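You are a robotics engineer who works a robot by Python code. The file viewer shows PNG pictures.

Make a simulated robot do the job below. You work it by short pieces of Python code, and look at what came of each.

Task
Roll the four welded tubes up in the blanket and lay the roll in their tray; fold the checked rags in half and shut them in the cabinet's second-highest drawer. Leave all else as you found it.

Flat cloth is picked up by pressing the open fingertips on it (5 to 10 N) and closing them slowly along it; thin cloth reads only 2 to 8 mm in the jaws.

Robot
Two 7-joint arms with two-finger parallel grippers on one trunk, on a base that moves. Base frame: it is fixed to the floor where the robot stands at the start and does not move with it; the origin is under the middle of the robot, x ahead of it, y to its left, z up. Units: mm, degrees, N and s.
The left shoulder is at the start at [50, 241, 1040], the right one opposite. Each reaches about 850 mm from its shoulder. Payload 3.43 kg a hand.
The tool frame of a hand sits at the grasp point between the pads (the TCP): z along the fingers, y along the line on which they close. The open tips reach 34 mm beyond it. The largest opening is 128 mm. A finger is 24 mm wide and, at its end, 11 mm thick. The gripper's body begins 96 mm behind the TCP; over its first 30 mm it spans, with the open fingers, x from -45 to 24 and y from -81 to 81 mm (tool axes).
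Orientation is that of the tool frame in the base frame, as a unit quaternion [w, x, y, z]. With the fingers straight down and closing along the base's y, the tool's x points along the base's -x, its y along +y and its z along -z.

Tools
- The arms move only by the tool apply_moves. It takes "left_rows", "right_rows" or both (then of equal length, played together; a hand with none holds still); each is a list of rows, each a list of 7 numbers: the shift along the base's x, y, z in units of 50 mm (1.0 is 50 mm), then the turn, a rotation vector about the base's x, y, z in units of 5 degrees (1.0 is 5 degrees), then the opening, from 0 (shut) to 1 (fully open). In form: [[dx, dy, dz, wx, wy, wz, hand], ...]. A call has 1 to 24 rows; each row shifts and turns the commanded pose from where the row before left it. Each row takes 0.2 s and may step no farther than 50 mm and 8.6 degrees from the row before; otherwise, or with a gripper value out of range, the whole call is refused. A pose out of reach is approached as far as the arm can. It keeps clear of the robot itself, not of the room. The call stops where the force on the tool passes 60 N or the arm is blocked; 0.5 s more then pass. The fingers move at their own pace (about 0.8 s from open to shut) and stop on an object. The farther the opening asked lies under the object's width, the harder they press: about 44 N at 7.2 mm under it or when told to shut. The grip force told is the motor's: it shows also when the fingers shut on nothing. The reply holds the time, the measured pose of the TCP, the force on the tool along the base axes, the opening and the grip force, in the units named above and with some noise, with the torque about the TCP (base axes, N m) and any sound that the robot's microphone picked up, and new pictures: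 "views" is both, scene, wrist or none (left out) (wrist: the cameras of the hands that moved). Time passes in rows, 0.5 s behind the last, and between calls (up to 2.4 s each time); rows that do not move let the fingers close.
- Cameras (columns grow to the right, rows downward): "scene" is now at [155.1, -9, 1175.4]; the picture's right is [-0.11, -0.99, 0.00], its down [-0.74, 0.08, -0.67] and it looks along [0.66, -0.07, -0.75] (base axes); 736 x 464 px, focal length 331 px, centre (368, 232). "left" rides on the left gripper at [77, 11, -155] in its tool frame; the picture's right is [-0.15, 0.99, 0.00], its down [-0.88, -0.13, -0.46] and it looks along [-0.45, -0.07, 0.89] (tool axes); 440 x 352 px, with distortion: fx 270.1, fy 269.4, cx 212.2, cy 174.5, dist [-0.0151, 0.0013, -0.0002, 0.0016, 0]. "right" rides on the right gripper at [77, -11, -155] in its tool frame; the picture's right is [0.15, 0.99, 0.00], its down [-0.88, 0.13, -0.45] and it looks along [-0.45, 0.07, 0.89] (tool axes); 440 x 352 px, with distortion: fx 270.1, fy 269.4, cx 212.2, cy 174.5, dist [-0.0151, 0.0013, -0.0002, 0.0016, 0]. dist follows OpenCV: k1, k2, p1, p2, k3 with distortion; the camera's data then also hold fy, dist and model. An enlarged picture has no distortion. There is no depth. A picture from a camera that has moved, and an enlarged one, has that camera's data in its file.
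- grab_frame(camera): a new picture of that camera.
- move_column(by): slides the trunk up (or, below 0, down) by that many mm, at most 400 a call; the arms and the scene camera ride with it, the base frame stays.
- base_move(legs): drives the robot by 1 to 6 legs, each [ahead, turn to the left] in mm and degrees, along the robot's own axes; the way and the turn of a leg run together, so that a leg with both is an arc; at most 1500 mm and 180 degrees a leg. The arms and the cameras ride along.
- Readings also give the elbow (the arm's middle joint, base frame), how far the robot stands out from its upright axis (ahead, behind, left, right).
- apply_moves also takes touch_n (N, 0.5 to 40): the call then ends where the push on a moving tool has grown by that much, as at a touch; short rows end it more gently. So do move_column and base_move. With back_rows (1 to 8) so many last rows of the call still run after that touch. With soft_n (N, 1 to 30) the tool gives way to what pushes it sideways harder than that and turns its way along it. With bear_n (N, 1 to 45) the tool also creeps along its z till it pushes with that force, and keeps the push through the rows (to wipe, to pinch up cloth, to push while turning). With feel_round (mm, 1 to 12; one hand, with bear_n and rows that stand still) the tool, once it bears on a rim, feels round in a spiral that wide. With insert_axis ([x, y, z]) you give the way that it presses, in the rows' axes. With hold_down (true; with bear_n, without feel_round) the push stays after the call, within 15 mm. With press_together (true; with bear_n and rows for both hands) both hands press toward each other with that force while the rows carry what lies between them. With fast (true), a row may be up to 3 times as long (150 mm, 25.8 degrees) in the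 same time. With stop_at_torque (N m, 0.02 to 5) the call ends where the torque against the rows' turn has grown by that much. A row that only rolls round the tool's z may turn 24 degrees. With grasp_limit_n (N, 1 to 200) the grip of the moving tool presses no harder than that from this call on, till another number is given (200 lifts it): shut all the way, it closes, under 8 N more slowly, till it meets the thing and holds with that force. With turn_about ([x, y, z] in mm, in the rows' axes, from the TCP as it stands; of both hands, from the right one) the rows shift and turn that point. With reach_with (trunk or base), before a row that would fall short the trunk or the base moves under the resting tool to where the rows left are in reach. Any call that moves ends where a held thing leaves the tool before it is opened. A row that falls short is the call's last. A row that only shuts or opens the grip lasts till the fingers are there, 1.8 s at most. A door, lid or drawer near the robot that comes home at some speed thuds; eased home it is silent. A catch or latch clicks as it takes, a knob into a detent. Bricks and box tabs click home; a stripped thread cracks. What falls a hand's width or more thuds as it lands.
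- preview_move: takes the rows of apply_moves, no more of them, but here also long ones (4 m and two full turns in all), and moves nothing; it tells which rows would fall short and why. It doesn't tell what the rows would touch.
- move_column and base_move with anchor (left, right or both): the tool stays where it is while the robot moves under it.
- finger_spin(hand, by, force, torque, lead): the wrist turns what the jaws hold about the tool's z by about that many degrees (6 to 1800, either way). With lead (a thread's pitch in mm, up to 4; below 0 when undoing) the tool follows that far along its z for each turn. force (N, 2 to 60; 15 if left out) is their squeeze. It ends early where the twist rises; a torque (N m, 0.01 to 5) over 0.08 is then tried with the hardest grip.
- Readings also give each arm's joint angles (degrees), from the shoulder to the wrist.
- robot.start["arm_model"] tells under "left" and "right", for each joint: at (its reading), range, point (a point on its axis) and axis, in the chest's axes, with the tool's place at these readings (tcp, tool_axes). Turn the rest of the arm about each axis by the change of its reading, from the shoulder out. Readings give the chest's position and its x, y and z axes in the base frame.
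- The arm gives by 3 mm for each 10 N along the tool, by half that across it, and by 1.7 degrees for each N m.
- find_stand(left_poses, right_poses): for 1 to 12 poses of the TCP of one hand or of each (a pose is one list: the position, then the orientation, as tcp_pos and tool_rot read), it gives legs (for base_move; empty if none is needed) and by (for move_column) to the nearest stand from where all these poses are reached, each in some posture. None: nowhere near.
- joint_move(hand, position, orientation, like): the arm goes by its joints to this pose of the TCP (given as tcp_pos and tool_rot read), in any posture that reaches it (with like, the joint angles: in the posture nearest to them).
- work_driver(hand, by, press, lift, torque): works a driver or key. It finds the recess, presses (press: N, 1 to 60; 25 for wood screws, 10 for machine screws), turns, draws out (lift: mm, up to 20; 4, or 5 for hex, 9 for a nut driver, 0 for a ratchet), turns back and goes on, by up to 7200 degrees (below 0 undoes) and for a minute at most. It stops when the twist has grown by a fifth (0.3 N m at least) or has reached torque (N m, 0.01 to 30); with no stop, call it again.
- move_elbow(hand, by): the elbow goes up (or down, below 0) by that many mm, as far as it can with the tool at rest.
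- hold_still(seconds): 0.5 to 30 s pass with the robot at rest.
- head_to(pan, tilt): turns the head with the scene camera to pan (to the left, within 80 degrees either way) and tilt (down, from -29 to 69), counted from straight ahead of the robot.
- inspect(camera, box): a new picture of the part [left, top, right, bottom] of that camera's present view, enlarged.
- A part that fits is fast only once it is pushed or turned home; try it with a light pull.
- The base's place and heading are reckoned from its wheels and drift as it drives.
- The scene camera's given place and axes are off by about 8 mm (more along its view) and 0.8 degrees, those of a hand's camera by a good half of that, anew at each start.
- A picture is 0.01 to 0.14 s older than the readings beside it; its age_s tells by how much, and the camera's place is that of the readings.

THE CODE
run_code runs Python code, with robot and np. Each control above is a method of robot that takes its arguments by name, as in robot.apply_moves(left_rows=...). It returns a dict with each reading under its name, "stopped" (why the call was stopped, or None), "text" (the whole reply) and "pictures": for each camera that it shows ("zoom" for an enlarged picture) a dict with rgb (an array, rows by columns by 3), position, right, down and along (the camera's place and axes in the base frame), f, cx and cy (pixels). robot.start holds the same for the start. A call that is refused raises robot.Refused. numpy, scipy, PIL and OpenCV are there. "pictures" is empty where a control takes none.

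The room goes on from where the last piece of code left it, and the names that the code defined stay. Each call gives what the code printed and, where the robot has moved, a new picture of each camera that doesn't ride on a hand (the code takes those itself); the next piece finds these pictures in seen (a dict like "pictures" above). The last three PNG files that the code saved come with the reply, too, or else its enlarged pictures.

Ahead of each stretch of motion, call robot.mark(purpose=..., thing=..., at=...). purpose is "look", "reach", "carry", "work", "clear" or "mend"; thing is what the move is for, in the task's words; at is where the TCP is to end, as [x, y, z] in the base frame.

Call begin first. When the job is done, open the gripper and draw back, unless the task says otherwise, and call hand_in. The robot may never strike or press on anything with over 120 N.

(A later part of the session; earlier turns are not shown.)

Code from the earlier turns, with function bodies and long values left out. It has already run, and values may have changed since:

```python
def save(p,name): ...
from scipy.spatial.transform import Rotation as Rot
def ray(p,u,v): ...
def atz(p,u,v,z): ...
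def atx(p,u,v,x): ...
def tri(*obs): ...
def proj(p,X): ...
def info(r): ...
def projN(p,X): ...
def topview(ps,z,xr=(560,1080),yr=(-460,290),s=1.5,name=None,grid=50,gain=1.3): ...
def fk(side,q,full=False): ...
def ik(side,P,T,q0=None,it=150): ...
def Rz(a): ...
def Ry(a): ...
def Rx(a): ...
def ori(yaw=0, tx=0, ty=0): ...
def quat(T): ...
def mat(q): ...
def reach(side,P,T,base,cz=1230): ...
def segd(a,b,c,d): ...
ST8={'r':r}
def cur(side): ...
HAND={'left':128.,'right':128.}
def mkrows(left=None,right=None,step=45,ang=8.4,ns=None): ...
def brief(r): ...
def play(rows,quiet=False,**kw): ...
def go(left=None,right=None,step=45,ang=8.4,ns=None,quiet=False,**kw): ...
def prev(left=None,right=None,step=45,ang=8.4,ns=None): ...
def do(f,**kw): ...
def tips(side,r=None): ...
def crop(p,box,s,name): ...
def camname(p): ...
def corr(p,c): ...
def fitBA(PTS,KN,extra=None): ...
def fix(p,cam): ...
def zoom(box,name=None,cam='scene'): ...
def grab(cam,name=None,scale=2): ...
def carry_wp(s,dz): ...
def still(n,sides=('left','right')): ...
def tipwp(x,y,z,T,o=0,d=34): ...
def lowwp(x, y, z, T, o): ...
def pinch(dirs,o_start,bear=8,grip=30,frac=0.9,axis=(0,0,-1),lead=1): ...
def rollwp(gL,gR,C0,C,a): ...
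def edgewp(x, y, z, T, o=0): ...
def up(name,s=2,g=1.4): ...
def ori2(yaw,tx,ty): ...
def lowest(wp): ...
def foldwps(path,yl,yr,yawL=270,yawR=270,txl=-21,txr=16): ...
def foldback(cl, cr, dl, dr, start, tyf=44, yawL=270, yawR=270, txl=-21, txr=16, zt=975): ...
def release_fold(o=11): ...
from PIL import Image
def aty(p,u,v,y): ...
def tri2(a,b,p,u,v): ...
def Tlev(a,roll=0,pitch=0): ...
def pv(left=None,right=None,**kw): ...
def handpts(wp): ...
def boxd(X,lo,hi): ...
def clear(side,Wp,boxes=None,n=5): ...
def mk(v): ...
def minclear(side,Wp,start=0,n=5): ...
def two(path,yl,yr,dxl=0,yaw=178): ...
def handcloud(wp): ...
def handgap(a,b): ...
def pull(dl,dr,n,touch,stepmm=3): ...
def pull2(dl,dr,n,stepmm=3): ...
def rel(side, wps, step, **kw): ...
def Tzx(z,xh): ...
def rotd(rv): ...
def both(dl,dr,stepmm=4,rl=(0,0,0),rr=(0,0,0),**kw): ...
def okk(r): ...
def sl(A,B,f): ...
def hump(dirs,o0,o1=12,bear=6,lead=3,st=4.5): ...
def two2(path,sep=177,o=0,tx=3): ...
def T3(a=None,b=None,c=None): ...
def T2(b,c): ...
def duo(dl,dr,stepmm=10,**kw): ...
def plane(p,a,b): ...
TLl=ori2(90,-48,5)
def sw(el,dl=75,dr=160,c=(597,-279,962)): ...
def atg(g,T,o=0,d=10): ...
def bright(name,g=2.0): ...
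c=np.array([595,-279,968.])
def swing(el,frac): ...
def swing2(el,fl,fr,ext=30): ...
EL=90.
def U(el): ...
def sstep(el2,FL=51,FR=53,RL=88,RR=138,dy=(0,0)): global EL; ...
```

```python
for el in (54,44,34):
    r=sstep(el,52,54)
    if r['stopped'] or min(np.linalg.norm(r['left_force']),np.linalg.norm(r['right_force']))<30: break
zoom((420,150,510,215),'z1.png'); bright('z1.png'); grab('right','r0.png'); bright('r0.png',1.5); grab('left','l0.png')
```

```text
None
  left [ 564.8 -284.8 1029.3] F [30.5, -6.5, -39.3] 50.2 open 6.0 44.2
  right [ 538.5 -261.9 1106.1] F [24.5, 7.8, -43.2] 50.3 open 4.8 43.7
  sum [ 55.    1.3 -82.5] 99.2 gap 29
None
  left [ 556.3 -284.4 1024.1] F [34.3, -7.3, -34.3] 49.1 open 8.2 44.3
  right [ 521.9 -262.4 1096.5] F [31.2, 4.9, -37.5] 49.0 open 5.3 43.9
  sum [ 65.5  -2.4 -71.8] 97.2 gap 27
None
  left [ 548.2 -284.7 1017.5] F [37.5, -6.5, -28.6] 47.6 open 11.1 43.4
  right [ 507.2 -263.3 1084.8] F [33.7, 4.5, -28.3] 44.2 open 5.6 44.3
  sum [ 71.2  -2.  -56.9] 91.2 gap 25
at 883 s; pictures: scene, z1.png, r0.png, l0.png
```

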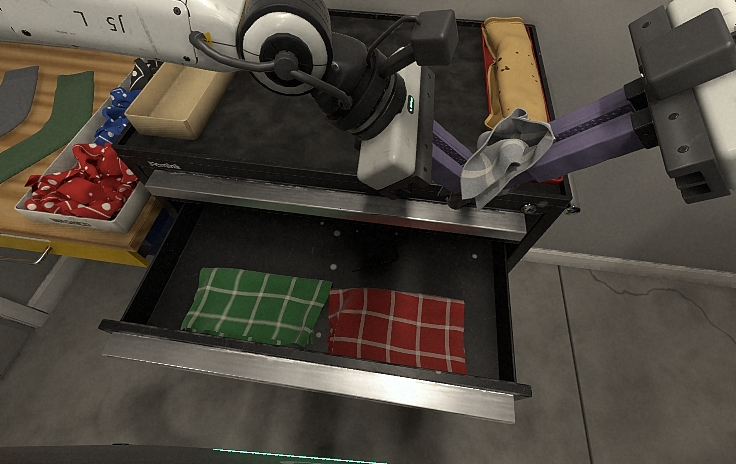

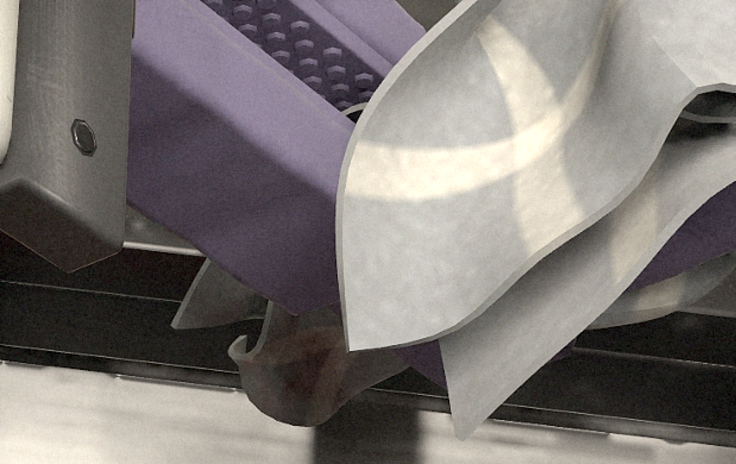

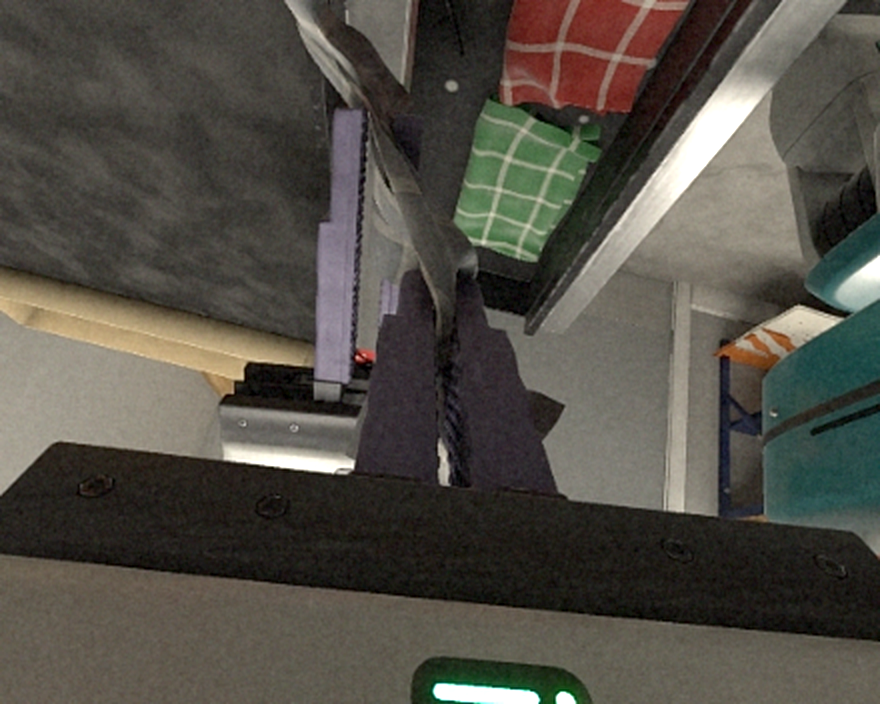

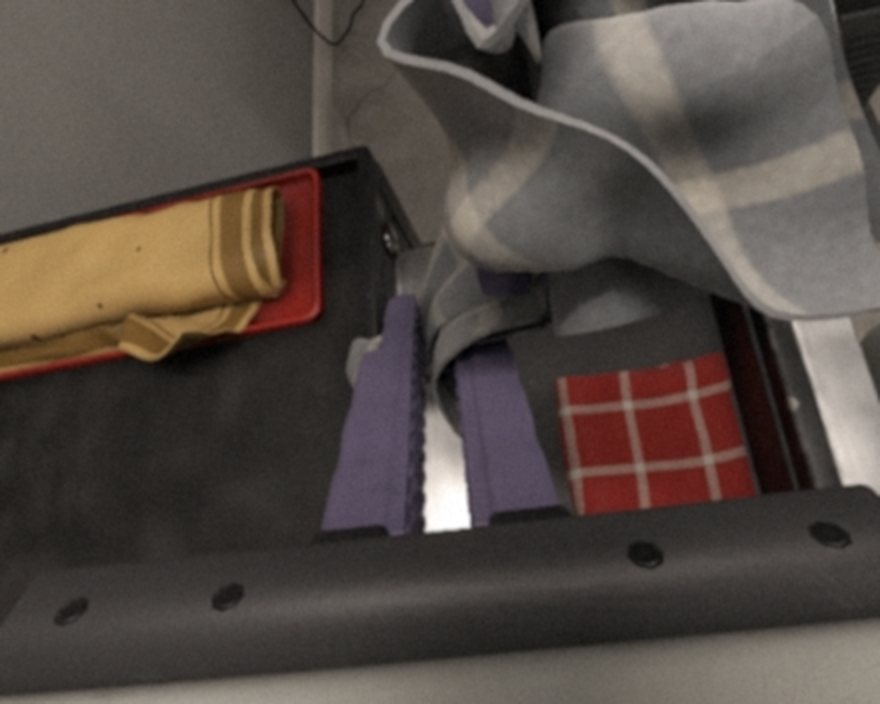

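```python
def plan(els,rots,RL=62,RR=112):
    PL,TL,_=cur('left'); PR,TR,_=cur('right'); L=[];R_=[]
    for el,a in zip(els,rots):
        du=U(el)-U(EL); Rh=Rot.from_rotvec([0,-np.radians(a),0]).as_matrix()
        g=PL+14*TL[:,2]+RL*du; T2=Rh@TL
        L.append((g-14*T2[:,2],T2,5)); R_.append((PR+RR*du,TR,5))
    return L,R_
L,R_=plan((34,26,16,6,-4),(22,42,58,70,76),75,125)
print([handgap(a,b) for a,b in zip(L,R_)])
clear('left',L); clear('right',R_)
rows=mkrows(L,R_,45,8.4,None)
print(len(rows['left']),robot.preview_move(left_rows=rows['left'][:24],right_rows=rows['right'][:24])['text'])
```

```text
[24, 18, 13, 10, 5]
[ 553. -285. 1019.] {'cab': (49, 84)}
[ 551. -285. 1013.] {'cab': (48, 86)}
[ 549. -285. 1005.] {'cab': (42, 79), 'h1': (59, 72)}
[ 547. -285.  994.] {'cab': (37, 74), 'h1': (49, 57)}
[ 547. -285.  983.] {'cab': (34, 72), 'h1': (37, 45)}
[ 507. -263. 1085.] {}
[ 498. -263. 1070.] {}
[ 491. -263. 1049.] {}
[ 487. -263. 1028.] {}
[ 486. -263. 1006.] {}
11 left hand would fall short: row 9, 10, 11 (row 9: the arm would meet the robot's body; short by 4.0 mm and 3.0 degrees; another posture of the arm reaches the last pose; with reach_with the robot looks for a place from which the rows are in reach)
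at 883 s; pictures: scene
```

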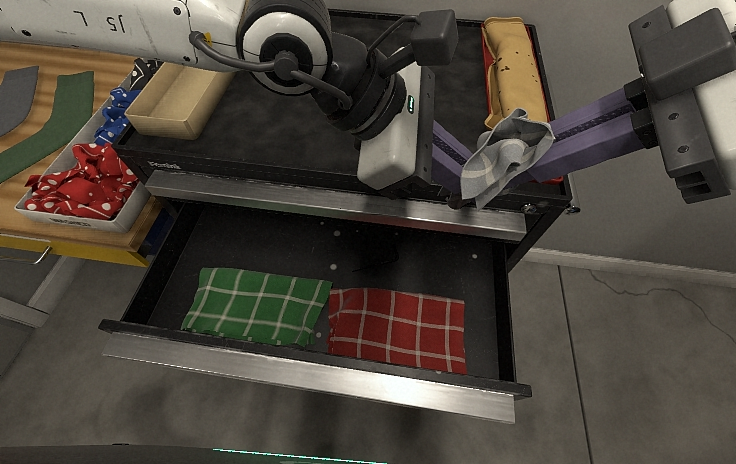

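```python
def sstep2(el2,a,FL=52,FR=53,RL=98,RR=150,xr=0):
    global EL
    r=ST8['r']; fl=np.linalg.norm(r['left_force']); fr=np.linalg.norm(r['right_force'])
    du=U(el2)-U(EL); u=U(el2); z=cur('left')[1][:,2]
    Rh=Rot.from_rotvec([0,-np.radians(a),0]).as_matrix()
    cl=np.clip((FL-fl)*0.45,-6,6); cr=np.clip((FR-fr)*0.55,-6,7)
    r=both(RL*du+cl*u-14*(Rh@z-z),RR*du+(cr+xr)*u,5,rl=(0,-a,0))
    if r['stopped']!='preview': EL=el2
    return r
for el,a in ((29,18),(21,18)):
    r=sstep2(el,a)
    if r['stopped'] or min(np.linalg.norm(r['left_force']),np.linalg.norm(r['right_force']))<25: break
zoom((420,150,510,215),'z1.png'); bright('z1.png'); grab('right','r0.png'); bright('r0.png',1.5); grab('left','l0.png')
```

```text
None
  left [ 546.8 -284.2 1014.8] F [32.7, -6.3, -21.0] 39.4 open 6.5 43.8
  right [ 496.6 -263.  1077.7] F [35.5, 6.0, -30.2] 47.0 open 5.8 43.9
  sum [ 68.2  -0.3 -51.2] 85.3 gap 24
None
  left [ 541.1 -283.5 1008.4] F [39.5, -6.7, -17.1] 43.6 open 4.6 44.0
  right [ 483.3 -262.7 1063.5] F [31.9, 3.9, -20.4] 38.1 open 5.8 44.2
  sum [ 71.4  -2.8 -37.5] 80.7 gap 20
at 886 s; pictures: scene, z1.png, r0.png, l0.png
```

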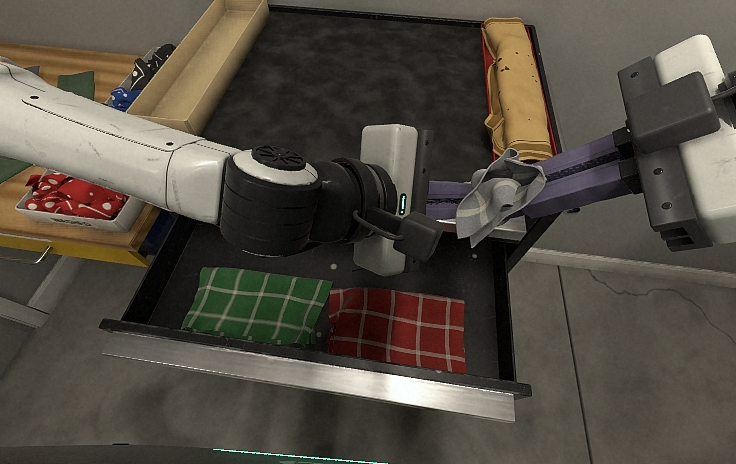

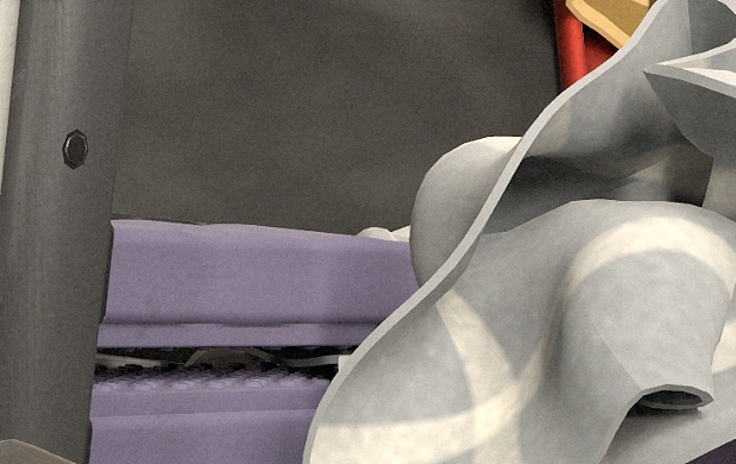

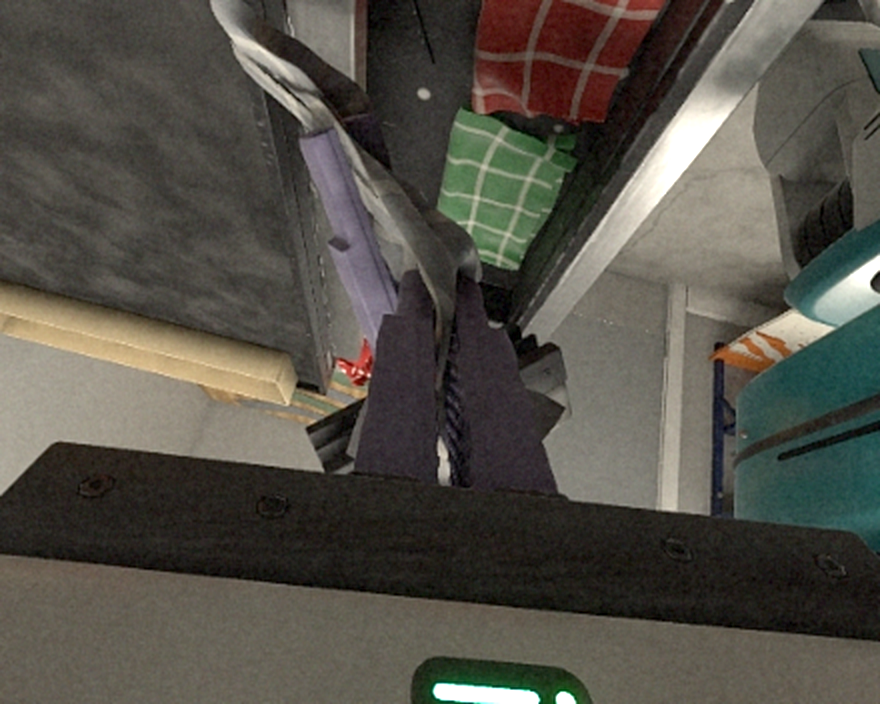

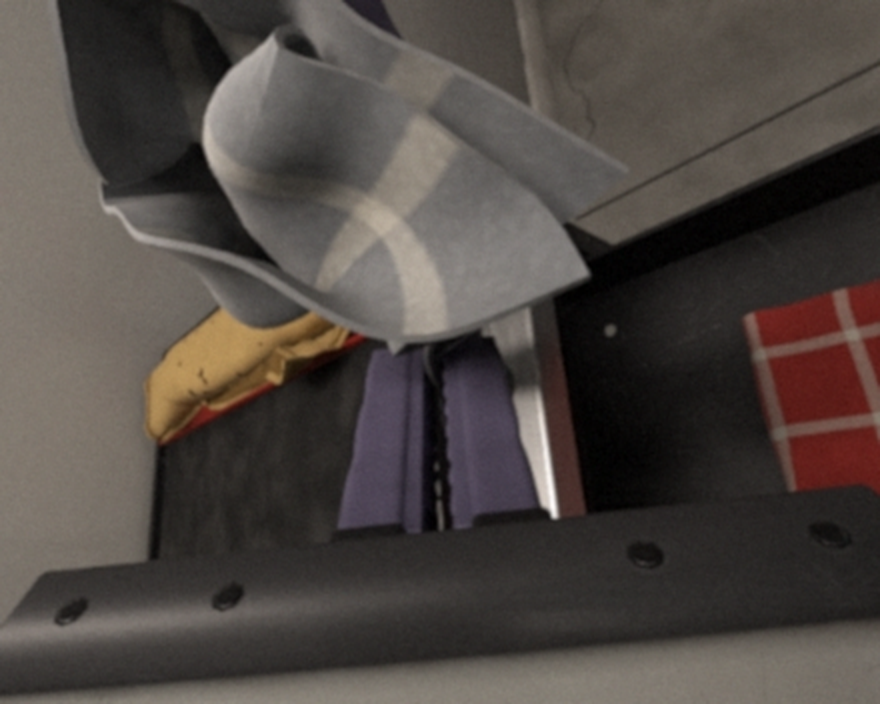

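```python
for el,a,xr in ((20,4,7),(15,6,3),(7,5,2)):
    r=sstep2(el,a,xr=xr if np.linalg.norm(ST8['r']['right_force'])<48 else 0)
    if r['stopped'] or min(np.linalg.norm(r['left_force']),np.linalg.norm(r['right_force']))<25: break
zoom((70,0,210,112),'z2.png','right'); bright('z2.png',1.6); grab('right','r0.png'); bright('r0.png',1.5); grab('left','l0.png')
```

```text
None
  left [ 539.8 -283.7 1008.4] F [41.5, -8.8, -16.2] 45.4 open 4.4 44.0
  right [ 472.1 -262.7 1064.2] F [38.7, 4.7, -24.7] 46.2 open 5.6 44.0
  sum [ 80.2  -4.1 -40.9] 90.1 gap 23
None
  left [ 535.7 -284.  1002.3] F [46.4, -7.7, -10.9] 48.3 open 4.4 44.0
  right [ 464.4 -262.9 1054.4] F [41.5, 3.9, -24.5] 48.3 open 5.8 44.4
  sum [ 87.9  -3.8 -35.4] 94.8 gap 22
None
  left [ 528.9 -284.7  993.3] F [55.3, -5.0, -6.8] 55.9 open 4.4 44.2
  right [ 456.5 -262.2 1038.3] F [36.5, 2.7, -16.2] 40.0 open 5.8 43.9
  sum [ 91.8  -2.3 -23. ] 94.7 gap 19
at 890 s; pictures: scene, z2.png, r0.png, l0.png
```

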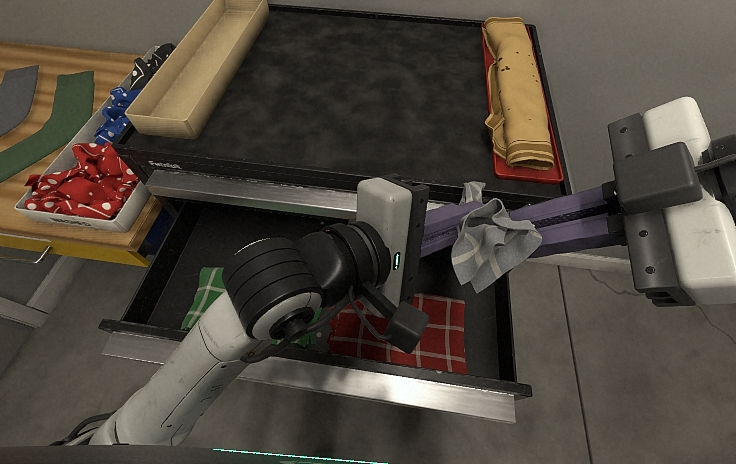

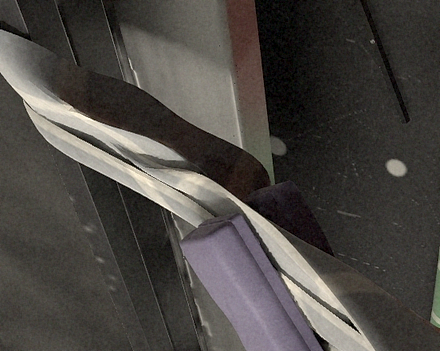

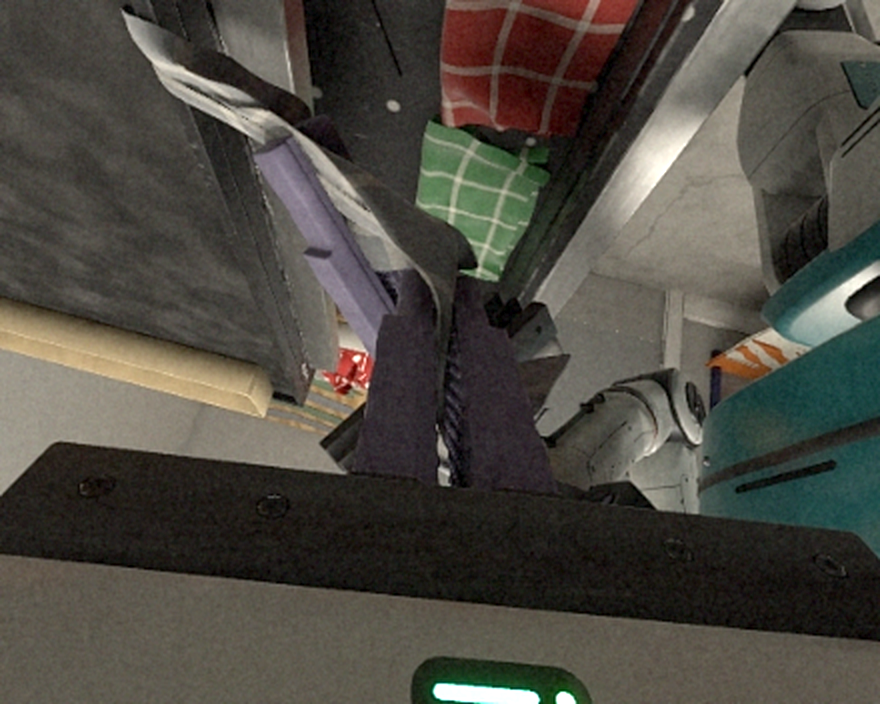

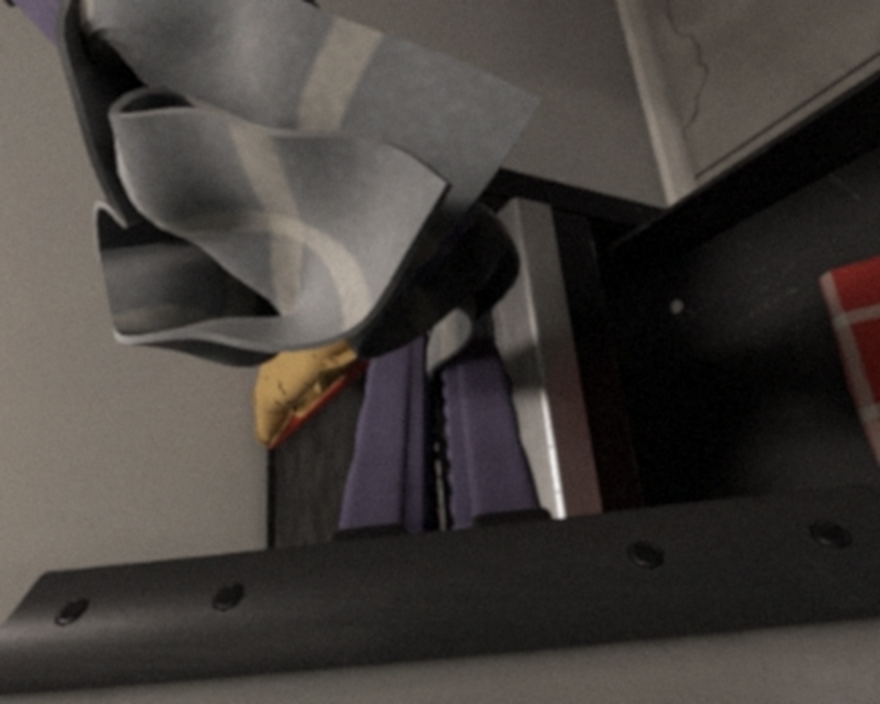

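```python
zoom((450,170,500,210),'z1.png'); bright('z1.png',1.8)
zoom((50,0,124,60),'z2.png','right'); bright('z2.png',1.8)
for n in ('z2.png',):
    im=Image.open(n); im.resize((im.width*2,im.height*2),Image.LANCZOS).save(n)
```

```text
at 890 s; pictures: z1.png, z2.png
```

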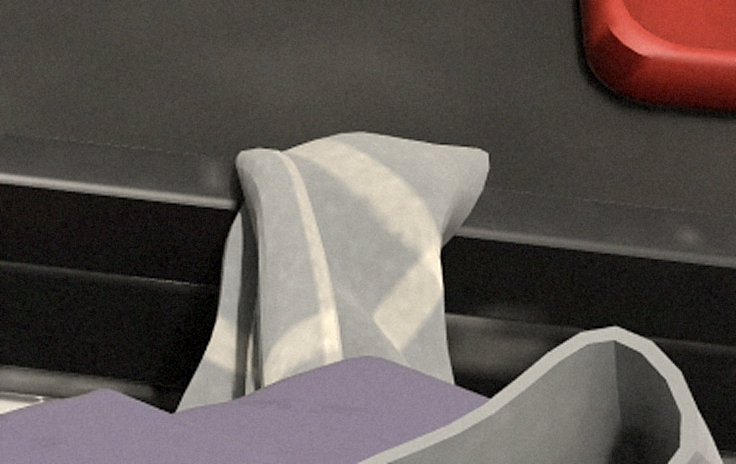

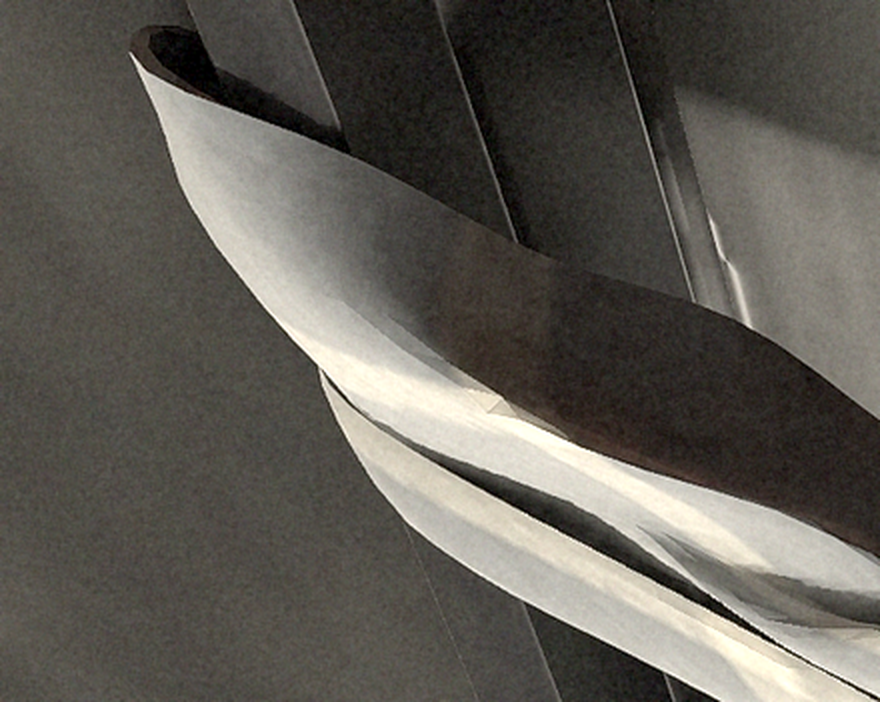

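```python
def fstep(dl,dr,FL=52,FR=53,rl=(0,0,0)):
    r=ST8['r']; fl=np.array(r['left_force']); fr=np.array(r['right_force'])
    ul=-fl/np.linalg.norm(fl); ur=-fr/np.linalg.norm(fr); ul[1]=ur[1]=0
    cl=np.clip((FL-np.linalg.norm(fl))*0.3,-5,5); cr=np.clip((FR-np.linalg.norm(fr))*0.5,-6,8)
    return both(np.array(dl)+cl*ul,np.array(dr)+cr*ur,5,rl=rl)
for dl,dr in (((0,0,-10),(-8,0,-16)),((0,0,-12),(-6,0,-20))):
    r=fstep(dl,dr)
    if r['stopped'] or min(np.linalg.norm(r['left_force']),np.linalg.norm(r['right_force']))<25: break
zoom((450,170,500,210),'z1.png'); bright('z1.png',1.6)
grab('right','r0.png'); bright('r0.png',1.5)
```

```text
PREVIEW right hand would fall short: row 3 (row 3: joint 4 at its end (1 is at the shoulder); short by 5.0 mm and 0.0 degrees; the last pose is in reach with the trunk moved by -100.0 mm; with reach_with the robot looks for a place from which the rows are in reach)
at 890 s; pictures: scene, z1.png, r0.png
```

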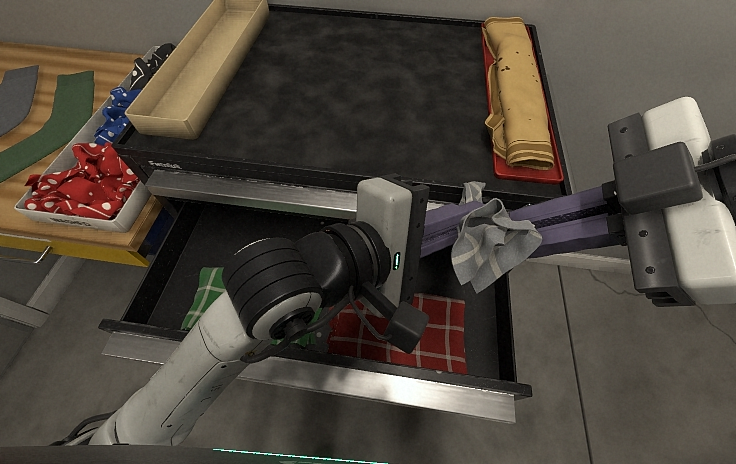

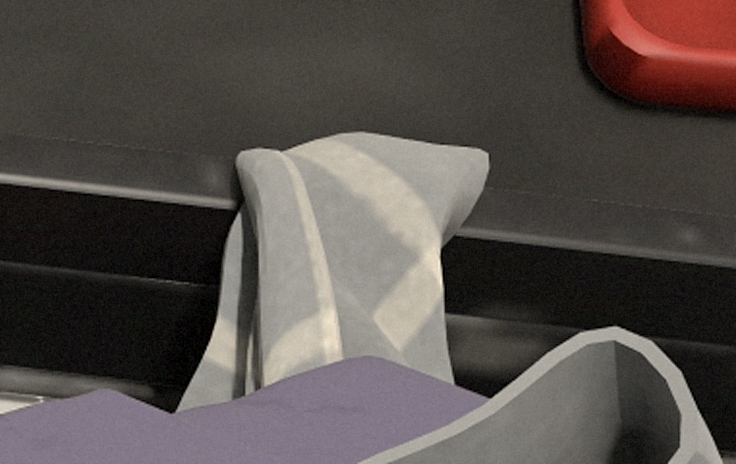

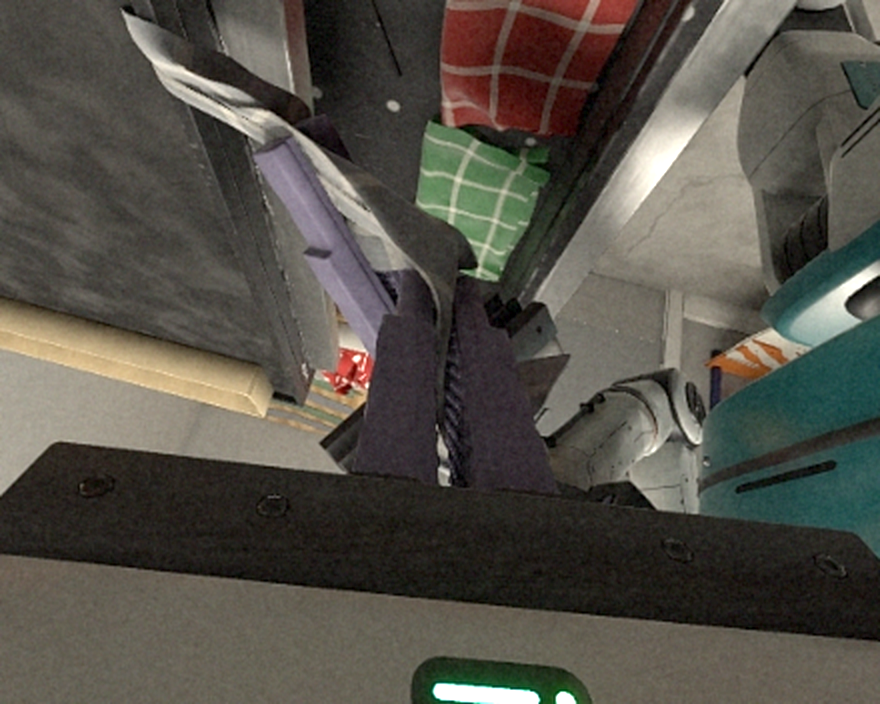

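```python
def fstep(dl,dr,FL=52,FR=53,rl=(0,0,0),rr=(0,0,0)):
    r=ST8['r']; fl=np.array(r['left_force']); fr=np.array(r['right_force'])
    ul=-fl/np.linalg.norm(fl); ur=-fr/np.linalg.norm(fr); ul[1]=ur[1]=0
    cl=np.clip((FL-np.linalg.norm(fl))*0.3,-5,5); cr=np.clip((FR-np.linalg.norm(fr))*0.5,-6,8)
    return both(np.array(dl)+cl*ul,np.array(dr)+cr*ur,5,rl=rl,rr=rr)
for dl,dr,rr in (((0,0,-10),(-6,0,-16),(0,5,0)),((0,0,-12),(-5,0,-20),(0,4,0))):
    r=fstep(dl,dr,rr=rr)
    if r['stopped'] or min(np.linalg.norm(r['left_force']),np.linalg.norm(r['right_force']))<25: break
zoom((450,170,500,210),'z1.png'); bright('z1.png',1.6)
grab('right','r0.png'); bright('r0.png',1.5)
```

```text
None
  left [ 527.1 -284.9  988.4] F [46.6, -4.4, 0.1] 46.8 open 5.1 43.9
  right [ 450.7 -263.3 1027.7] F [48.0, 3.0, -15.7] 50.6 open 6.3 44.0
  sum [ 94.6  -1.4 -15.6] 95.9 gap 20
None
  left [ 524.9 -285.1  980.5] F [46.4, -2.3, 3.1] 46.6 open 6.6 43.8
  right [ 446.3 -263.5 1012. ] F [49.8, 3.1, -4.8] 50.1 open 6.1 44.3
  sum [96.2  0.8 -1.7] 96.2 gap 20
at 894 s; pictures: scene, z1.png, r0.png
```

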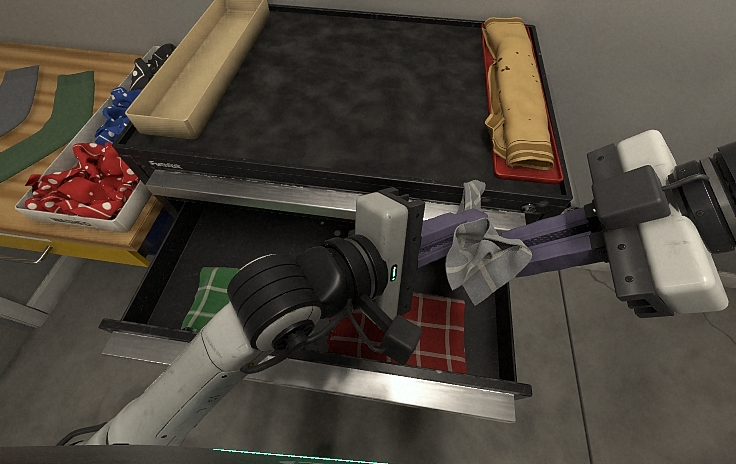

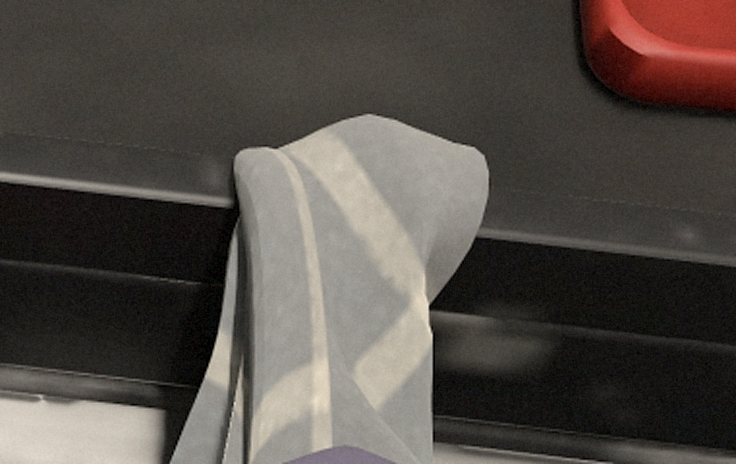

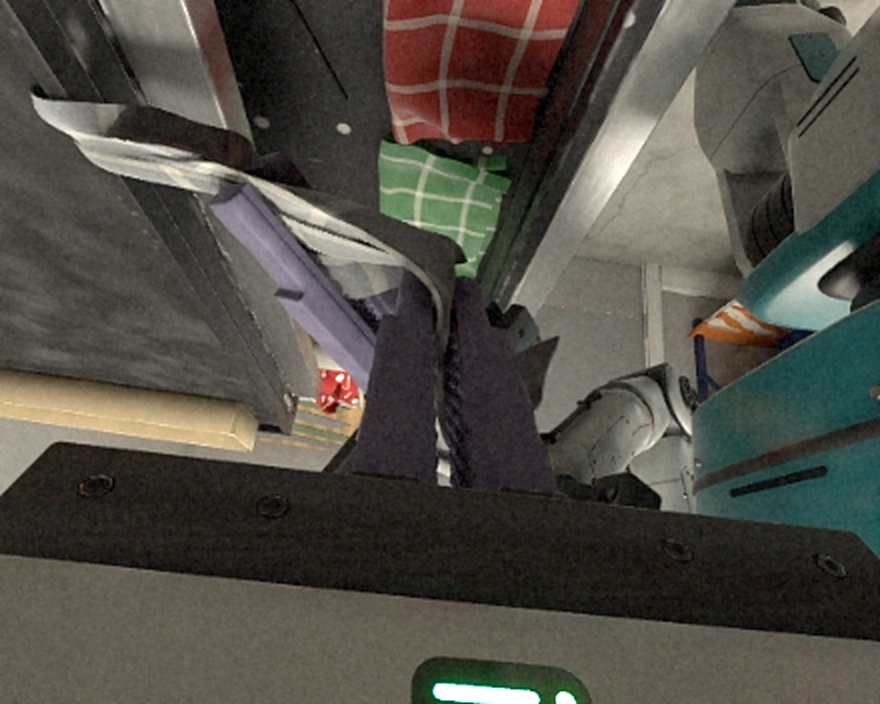

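```python
r=both((-4,0,0),(-6,0,0),2,rr=(0,1.5,0))
if not r['stopped'] and np.linalg.norm(r['left_force'])<52 and np.linalg.norm(r['right_force'])<54:
    r=both((-3,0,0),(-3,0,0),2)
zoom((450,170,500,210),'z1.png'); bright('z1.png',1.6)
zoom((5,30,85,94),'z2.png','right'); bright('z2.png',1.8)
im=Image.open('z2.png'); im.resize((im.width*2,im.height*2),Image.LANCZOS).save('z2.png')
```

```text
stopped in row 3 (right hand): the arm was blocked; the commanded pose is now the measured one
  left [ 529.6 -282.1  987.3] F [18.3, -8.1, -0.6] 20.0 open 4.2 44.1
  right [ 456.  -265.2 1022.6] F [25.5, 6.3, -6.7] 27.1 open 4.4 43.9
  sum [43.8 -1.8 -7.3] 44.4 gap 20
at 899 s; hardest press of base, trunk or arm so far: 64 N; pictures: scene, z1.png, z2.png
```

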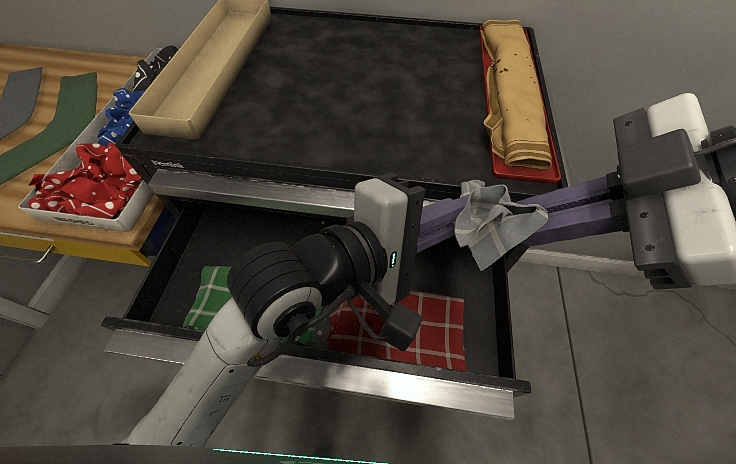

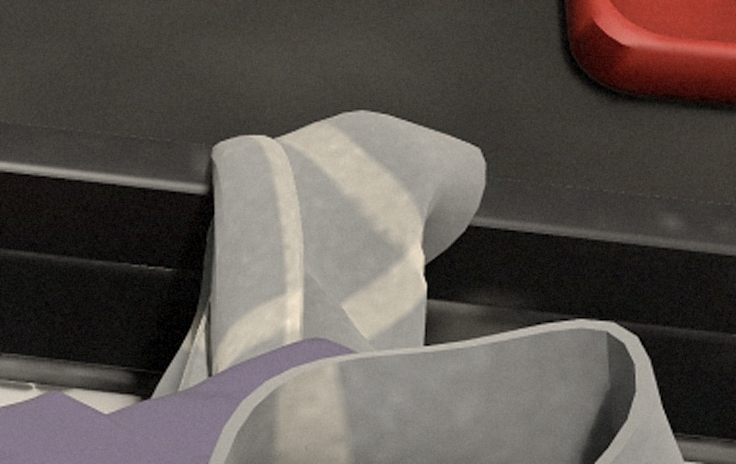

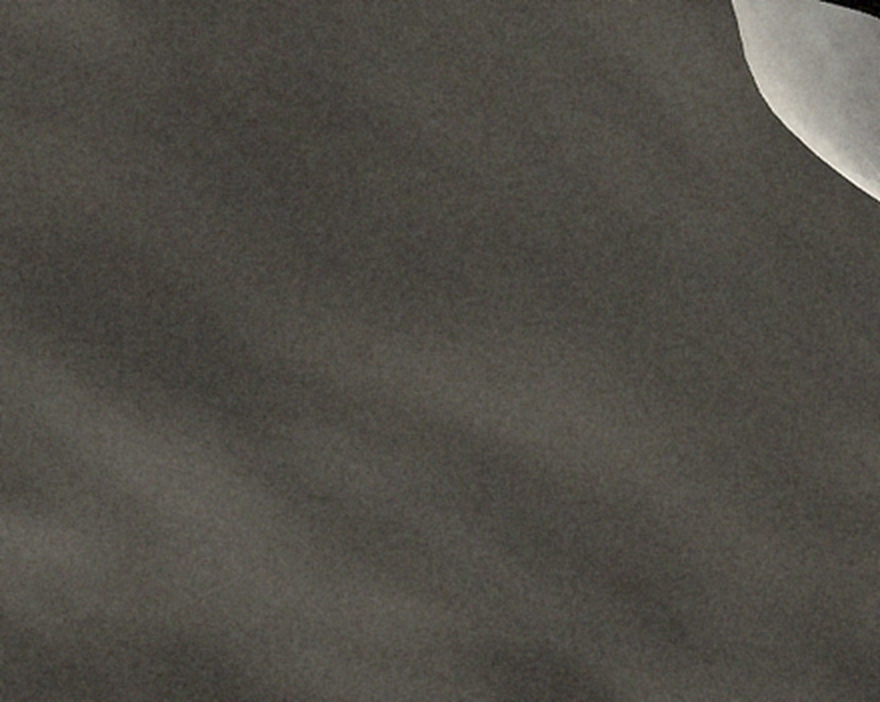

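```python
print(ST8['r']['text'])
grab('scene','s0.png'); grab('right','r0.png'); bright('r0.png',1.5); grab('left','l0.png')
```

```text
time: 897.0
left_tcp_pos: [508.4, -257.7, 997.8]
left_tool_rot: [0.104, -0.415, 0.694, -0.579]
left_force: [18.3, -8.1, -0.6]
left_moment: [0.07, -0.55, 0.55]
left_opening: 4.2
left_grasp_force: 44.1
left_joint angles: [-0.5, 5.6, -40.6, 129.5, -165.4, 53.6, -78.0]
left_elbow: [161.0, 77.0, 915.0]
right_tcp_pos: [452.4, -287.5, 1048.0]
right_tool_rot: [0.283, -0.646, 0.676, 0.215]
right_force: [25.5, 6.3, -6.7]
right_moment: [-0.32, -0.99, -0.28]
right_opening: 4.4
right_grasp_force: 43.9
right_joint angles: [76.4, 74.5, -75.0, 139.5, 99.9, -53.6, -23.3]
right_elbow: [290.0, -710.0, 1206.0]
left joints allow a turn about the tool's z of: [90.0, -280.0]
right joints allow a turn about the tool's z of: [190.0, -150.0]
the left forearm leant on something, up to 78 N
trunk travel left (down, up): [-396.0, 5.0]
robot x, y, heading: [114.6, -187.5, 2.9]
stands out: [430.0, 280.0, 330.0, 600.0]
chest position: [117.0, -184.8, 1224.8]
chest axes: [[0.9986, 0.0523, -0.0053], [-0.0523, 0.9986, 0.0009], [0.0053, -0.0007, 1.0]]
head pan, tilt: [3.9, 57.9]
hardest press of base, trunk or arm so far: 64 N
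stops so far: 6, the hardest at 62 N
stopped in row 3 (right hand): the arm was blocked; the commanded pose is now the measured one
at 899 s; hardest press of base, trunk or arm so far: 64 N; pictures: s0.png, r0.png, l0.png
```

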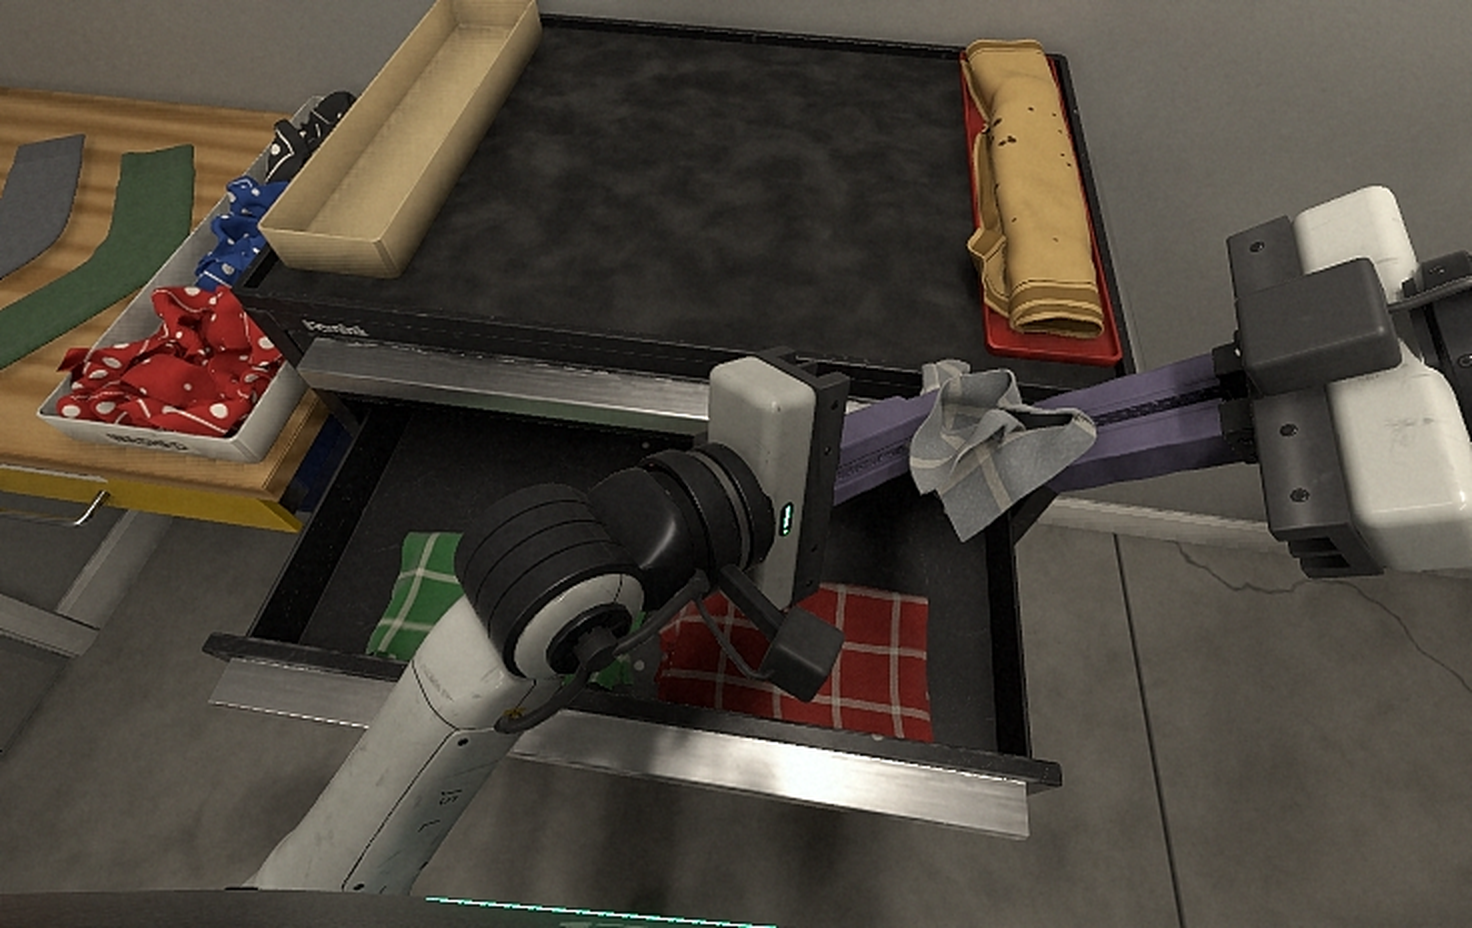

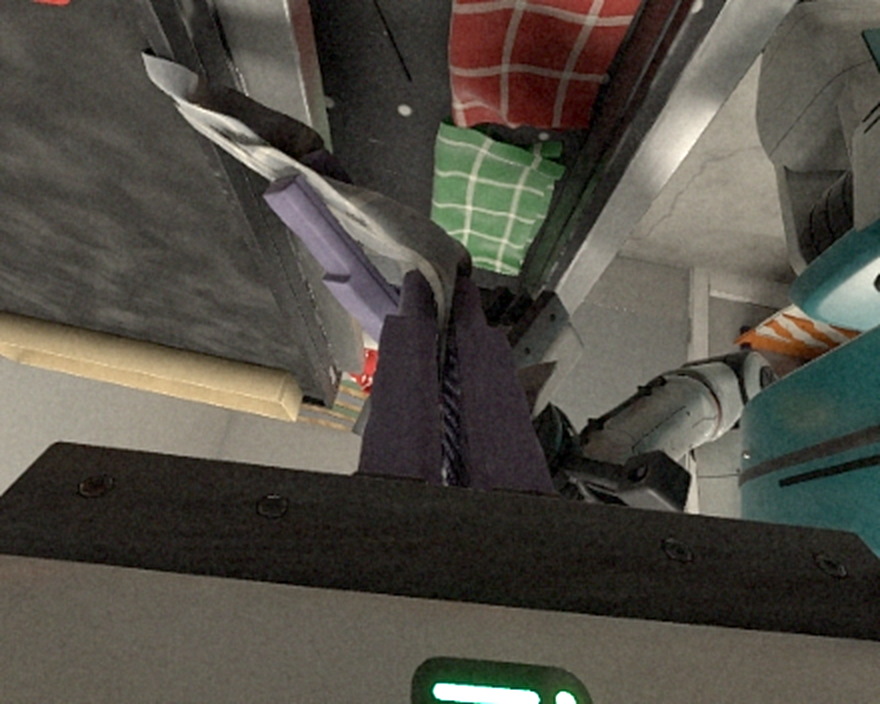

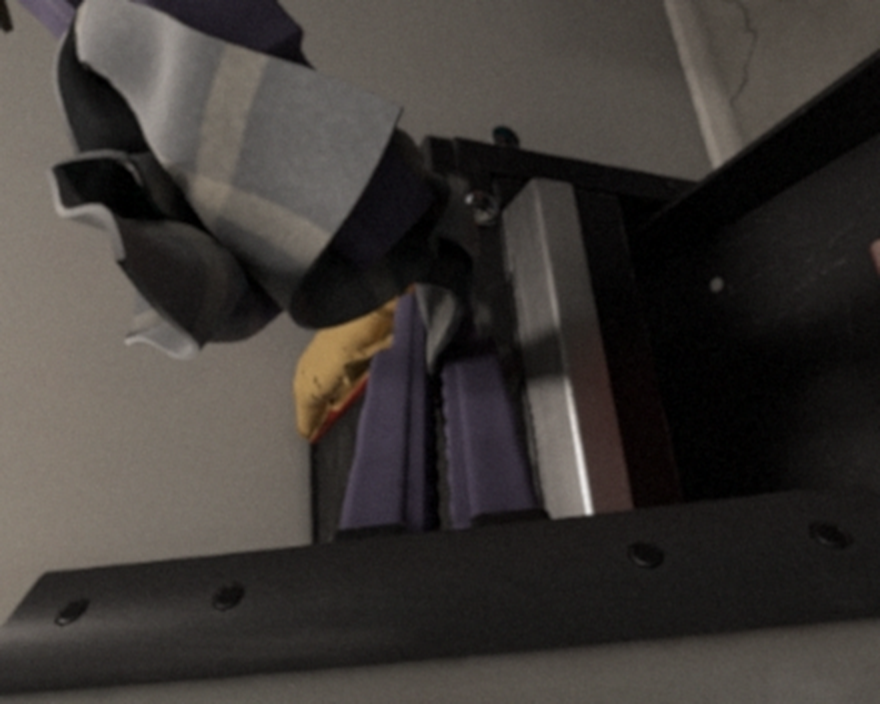

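```python
def play(rows,quiet=False,**kw):
    n=len(next(iter(rows.values())))
    for a in range(0,n,24):
        r=robot.apply_moves(**{s+'_rows':rows[s][a:a+24] for s in rows},**kw); ST8['r']=r
        for s in rows: HAND[s]=rows[s][a:a+24][-1][6]*128
        for ln in r['text'].split('\n'):
            if 'leant' in ln or 'sound' in ln or 'heard' in ln: print('!!',ln)
        if r['stopped']: break
    if not quiet: brief(r)
    return r
P,T,o=cur('left')
L=[(P+[2,3,2],T,36),(P+[18,70,25],sl(T,TLl,0.25),44),(np.array([585,-60,1110.]),TLl,44)]
print([handgap(a,cur('right')) for a in L]); clear('left',L)
rows=mkrows(L,None,[30,30,40],8.4,[3,0,0])
print(len(rows['left']),robot.preview_move(left_rows=rows['left'])['text'])
```

```text
[22, 67, 186]
[ 532. -279.  989.] {'cab': (51, 91), 'h1': (39, 78)}
[ 544. -212. 1008.] {'cab': (51, 90), 'h1': (41, 79)}
[ 587.  -85. 1087.] {'cab': (57, 94)}
12 every row is in reach
at 899 s; hardest press of base, trunk or arm so far: 64 N; pictures: scene
```

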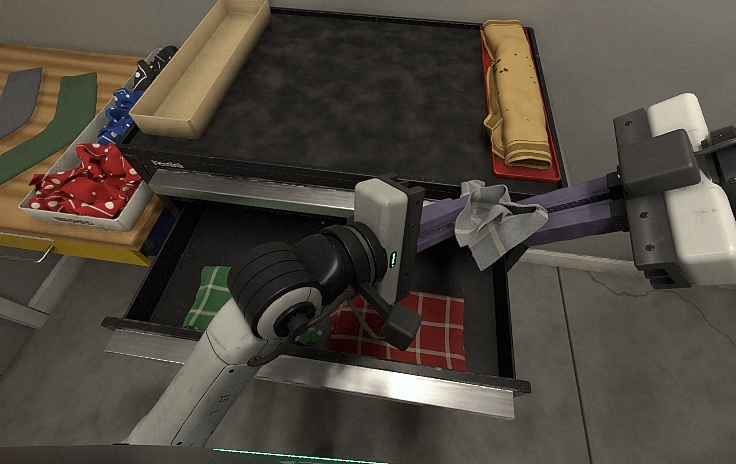

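```python
robot.mark(purpose='clear',thing='grey checked rag',at=[585,-60,1110])
r=play(rows,True)
print(r['stopped'],r['left_force'],r['right_force'],r['left_elbow'],r['right_opening'],r['right_grasp_force'],cur('right')[0])
grab('right','r0.png'); bright('r0.png',1.5); zoom((430,160,560,280),'z1.png'); bright('z1.png',1.5)
```

```text
!! the left forearm leant on something, up to 65 N
stopped in row 1 (left hand): the arm was blocked (forearm on the robot's body); the commanded pose is now the measured one [-0.8, 0.6, 2.1] [15.1, 2.7, -10.6] [168.0, 71.0, 915.0] 4.2 44.6 [ 466.7 -295.4 1072.4]
at 900 s; hardest press of base, trunk or arm so far: 64 N; pictures: scene, r0.png, z1.png
```

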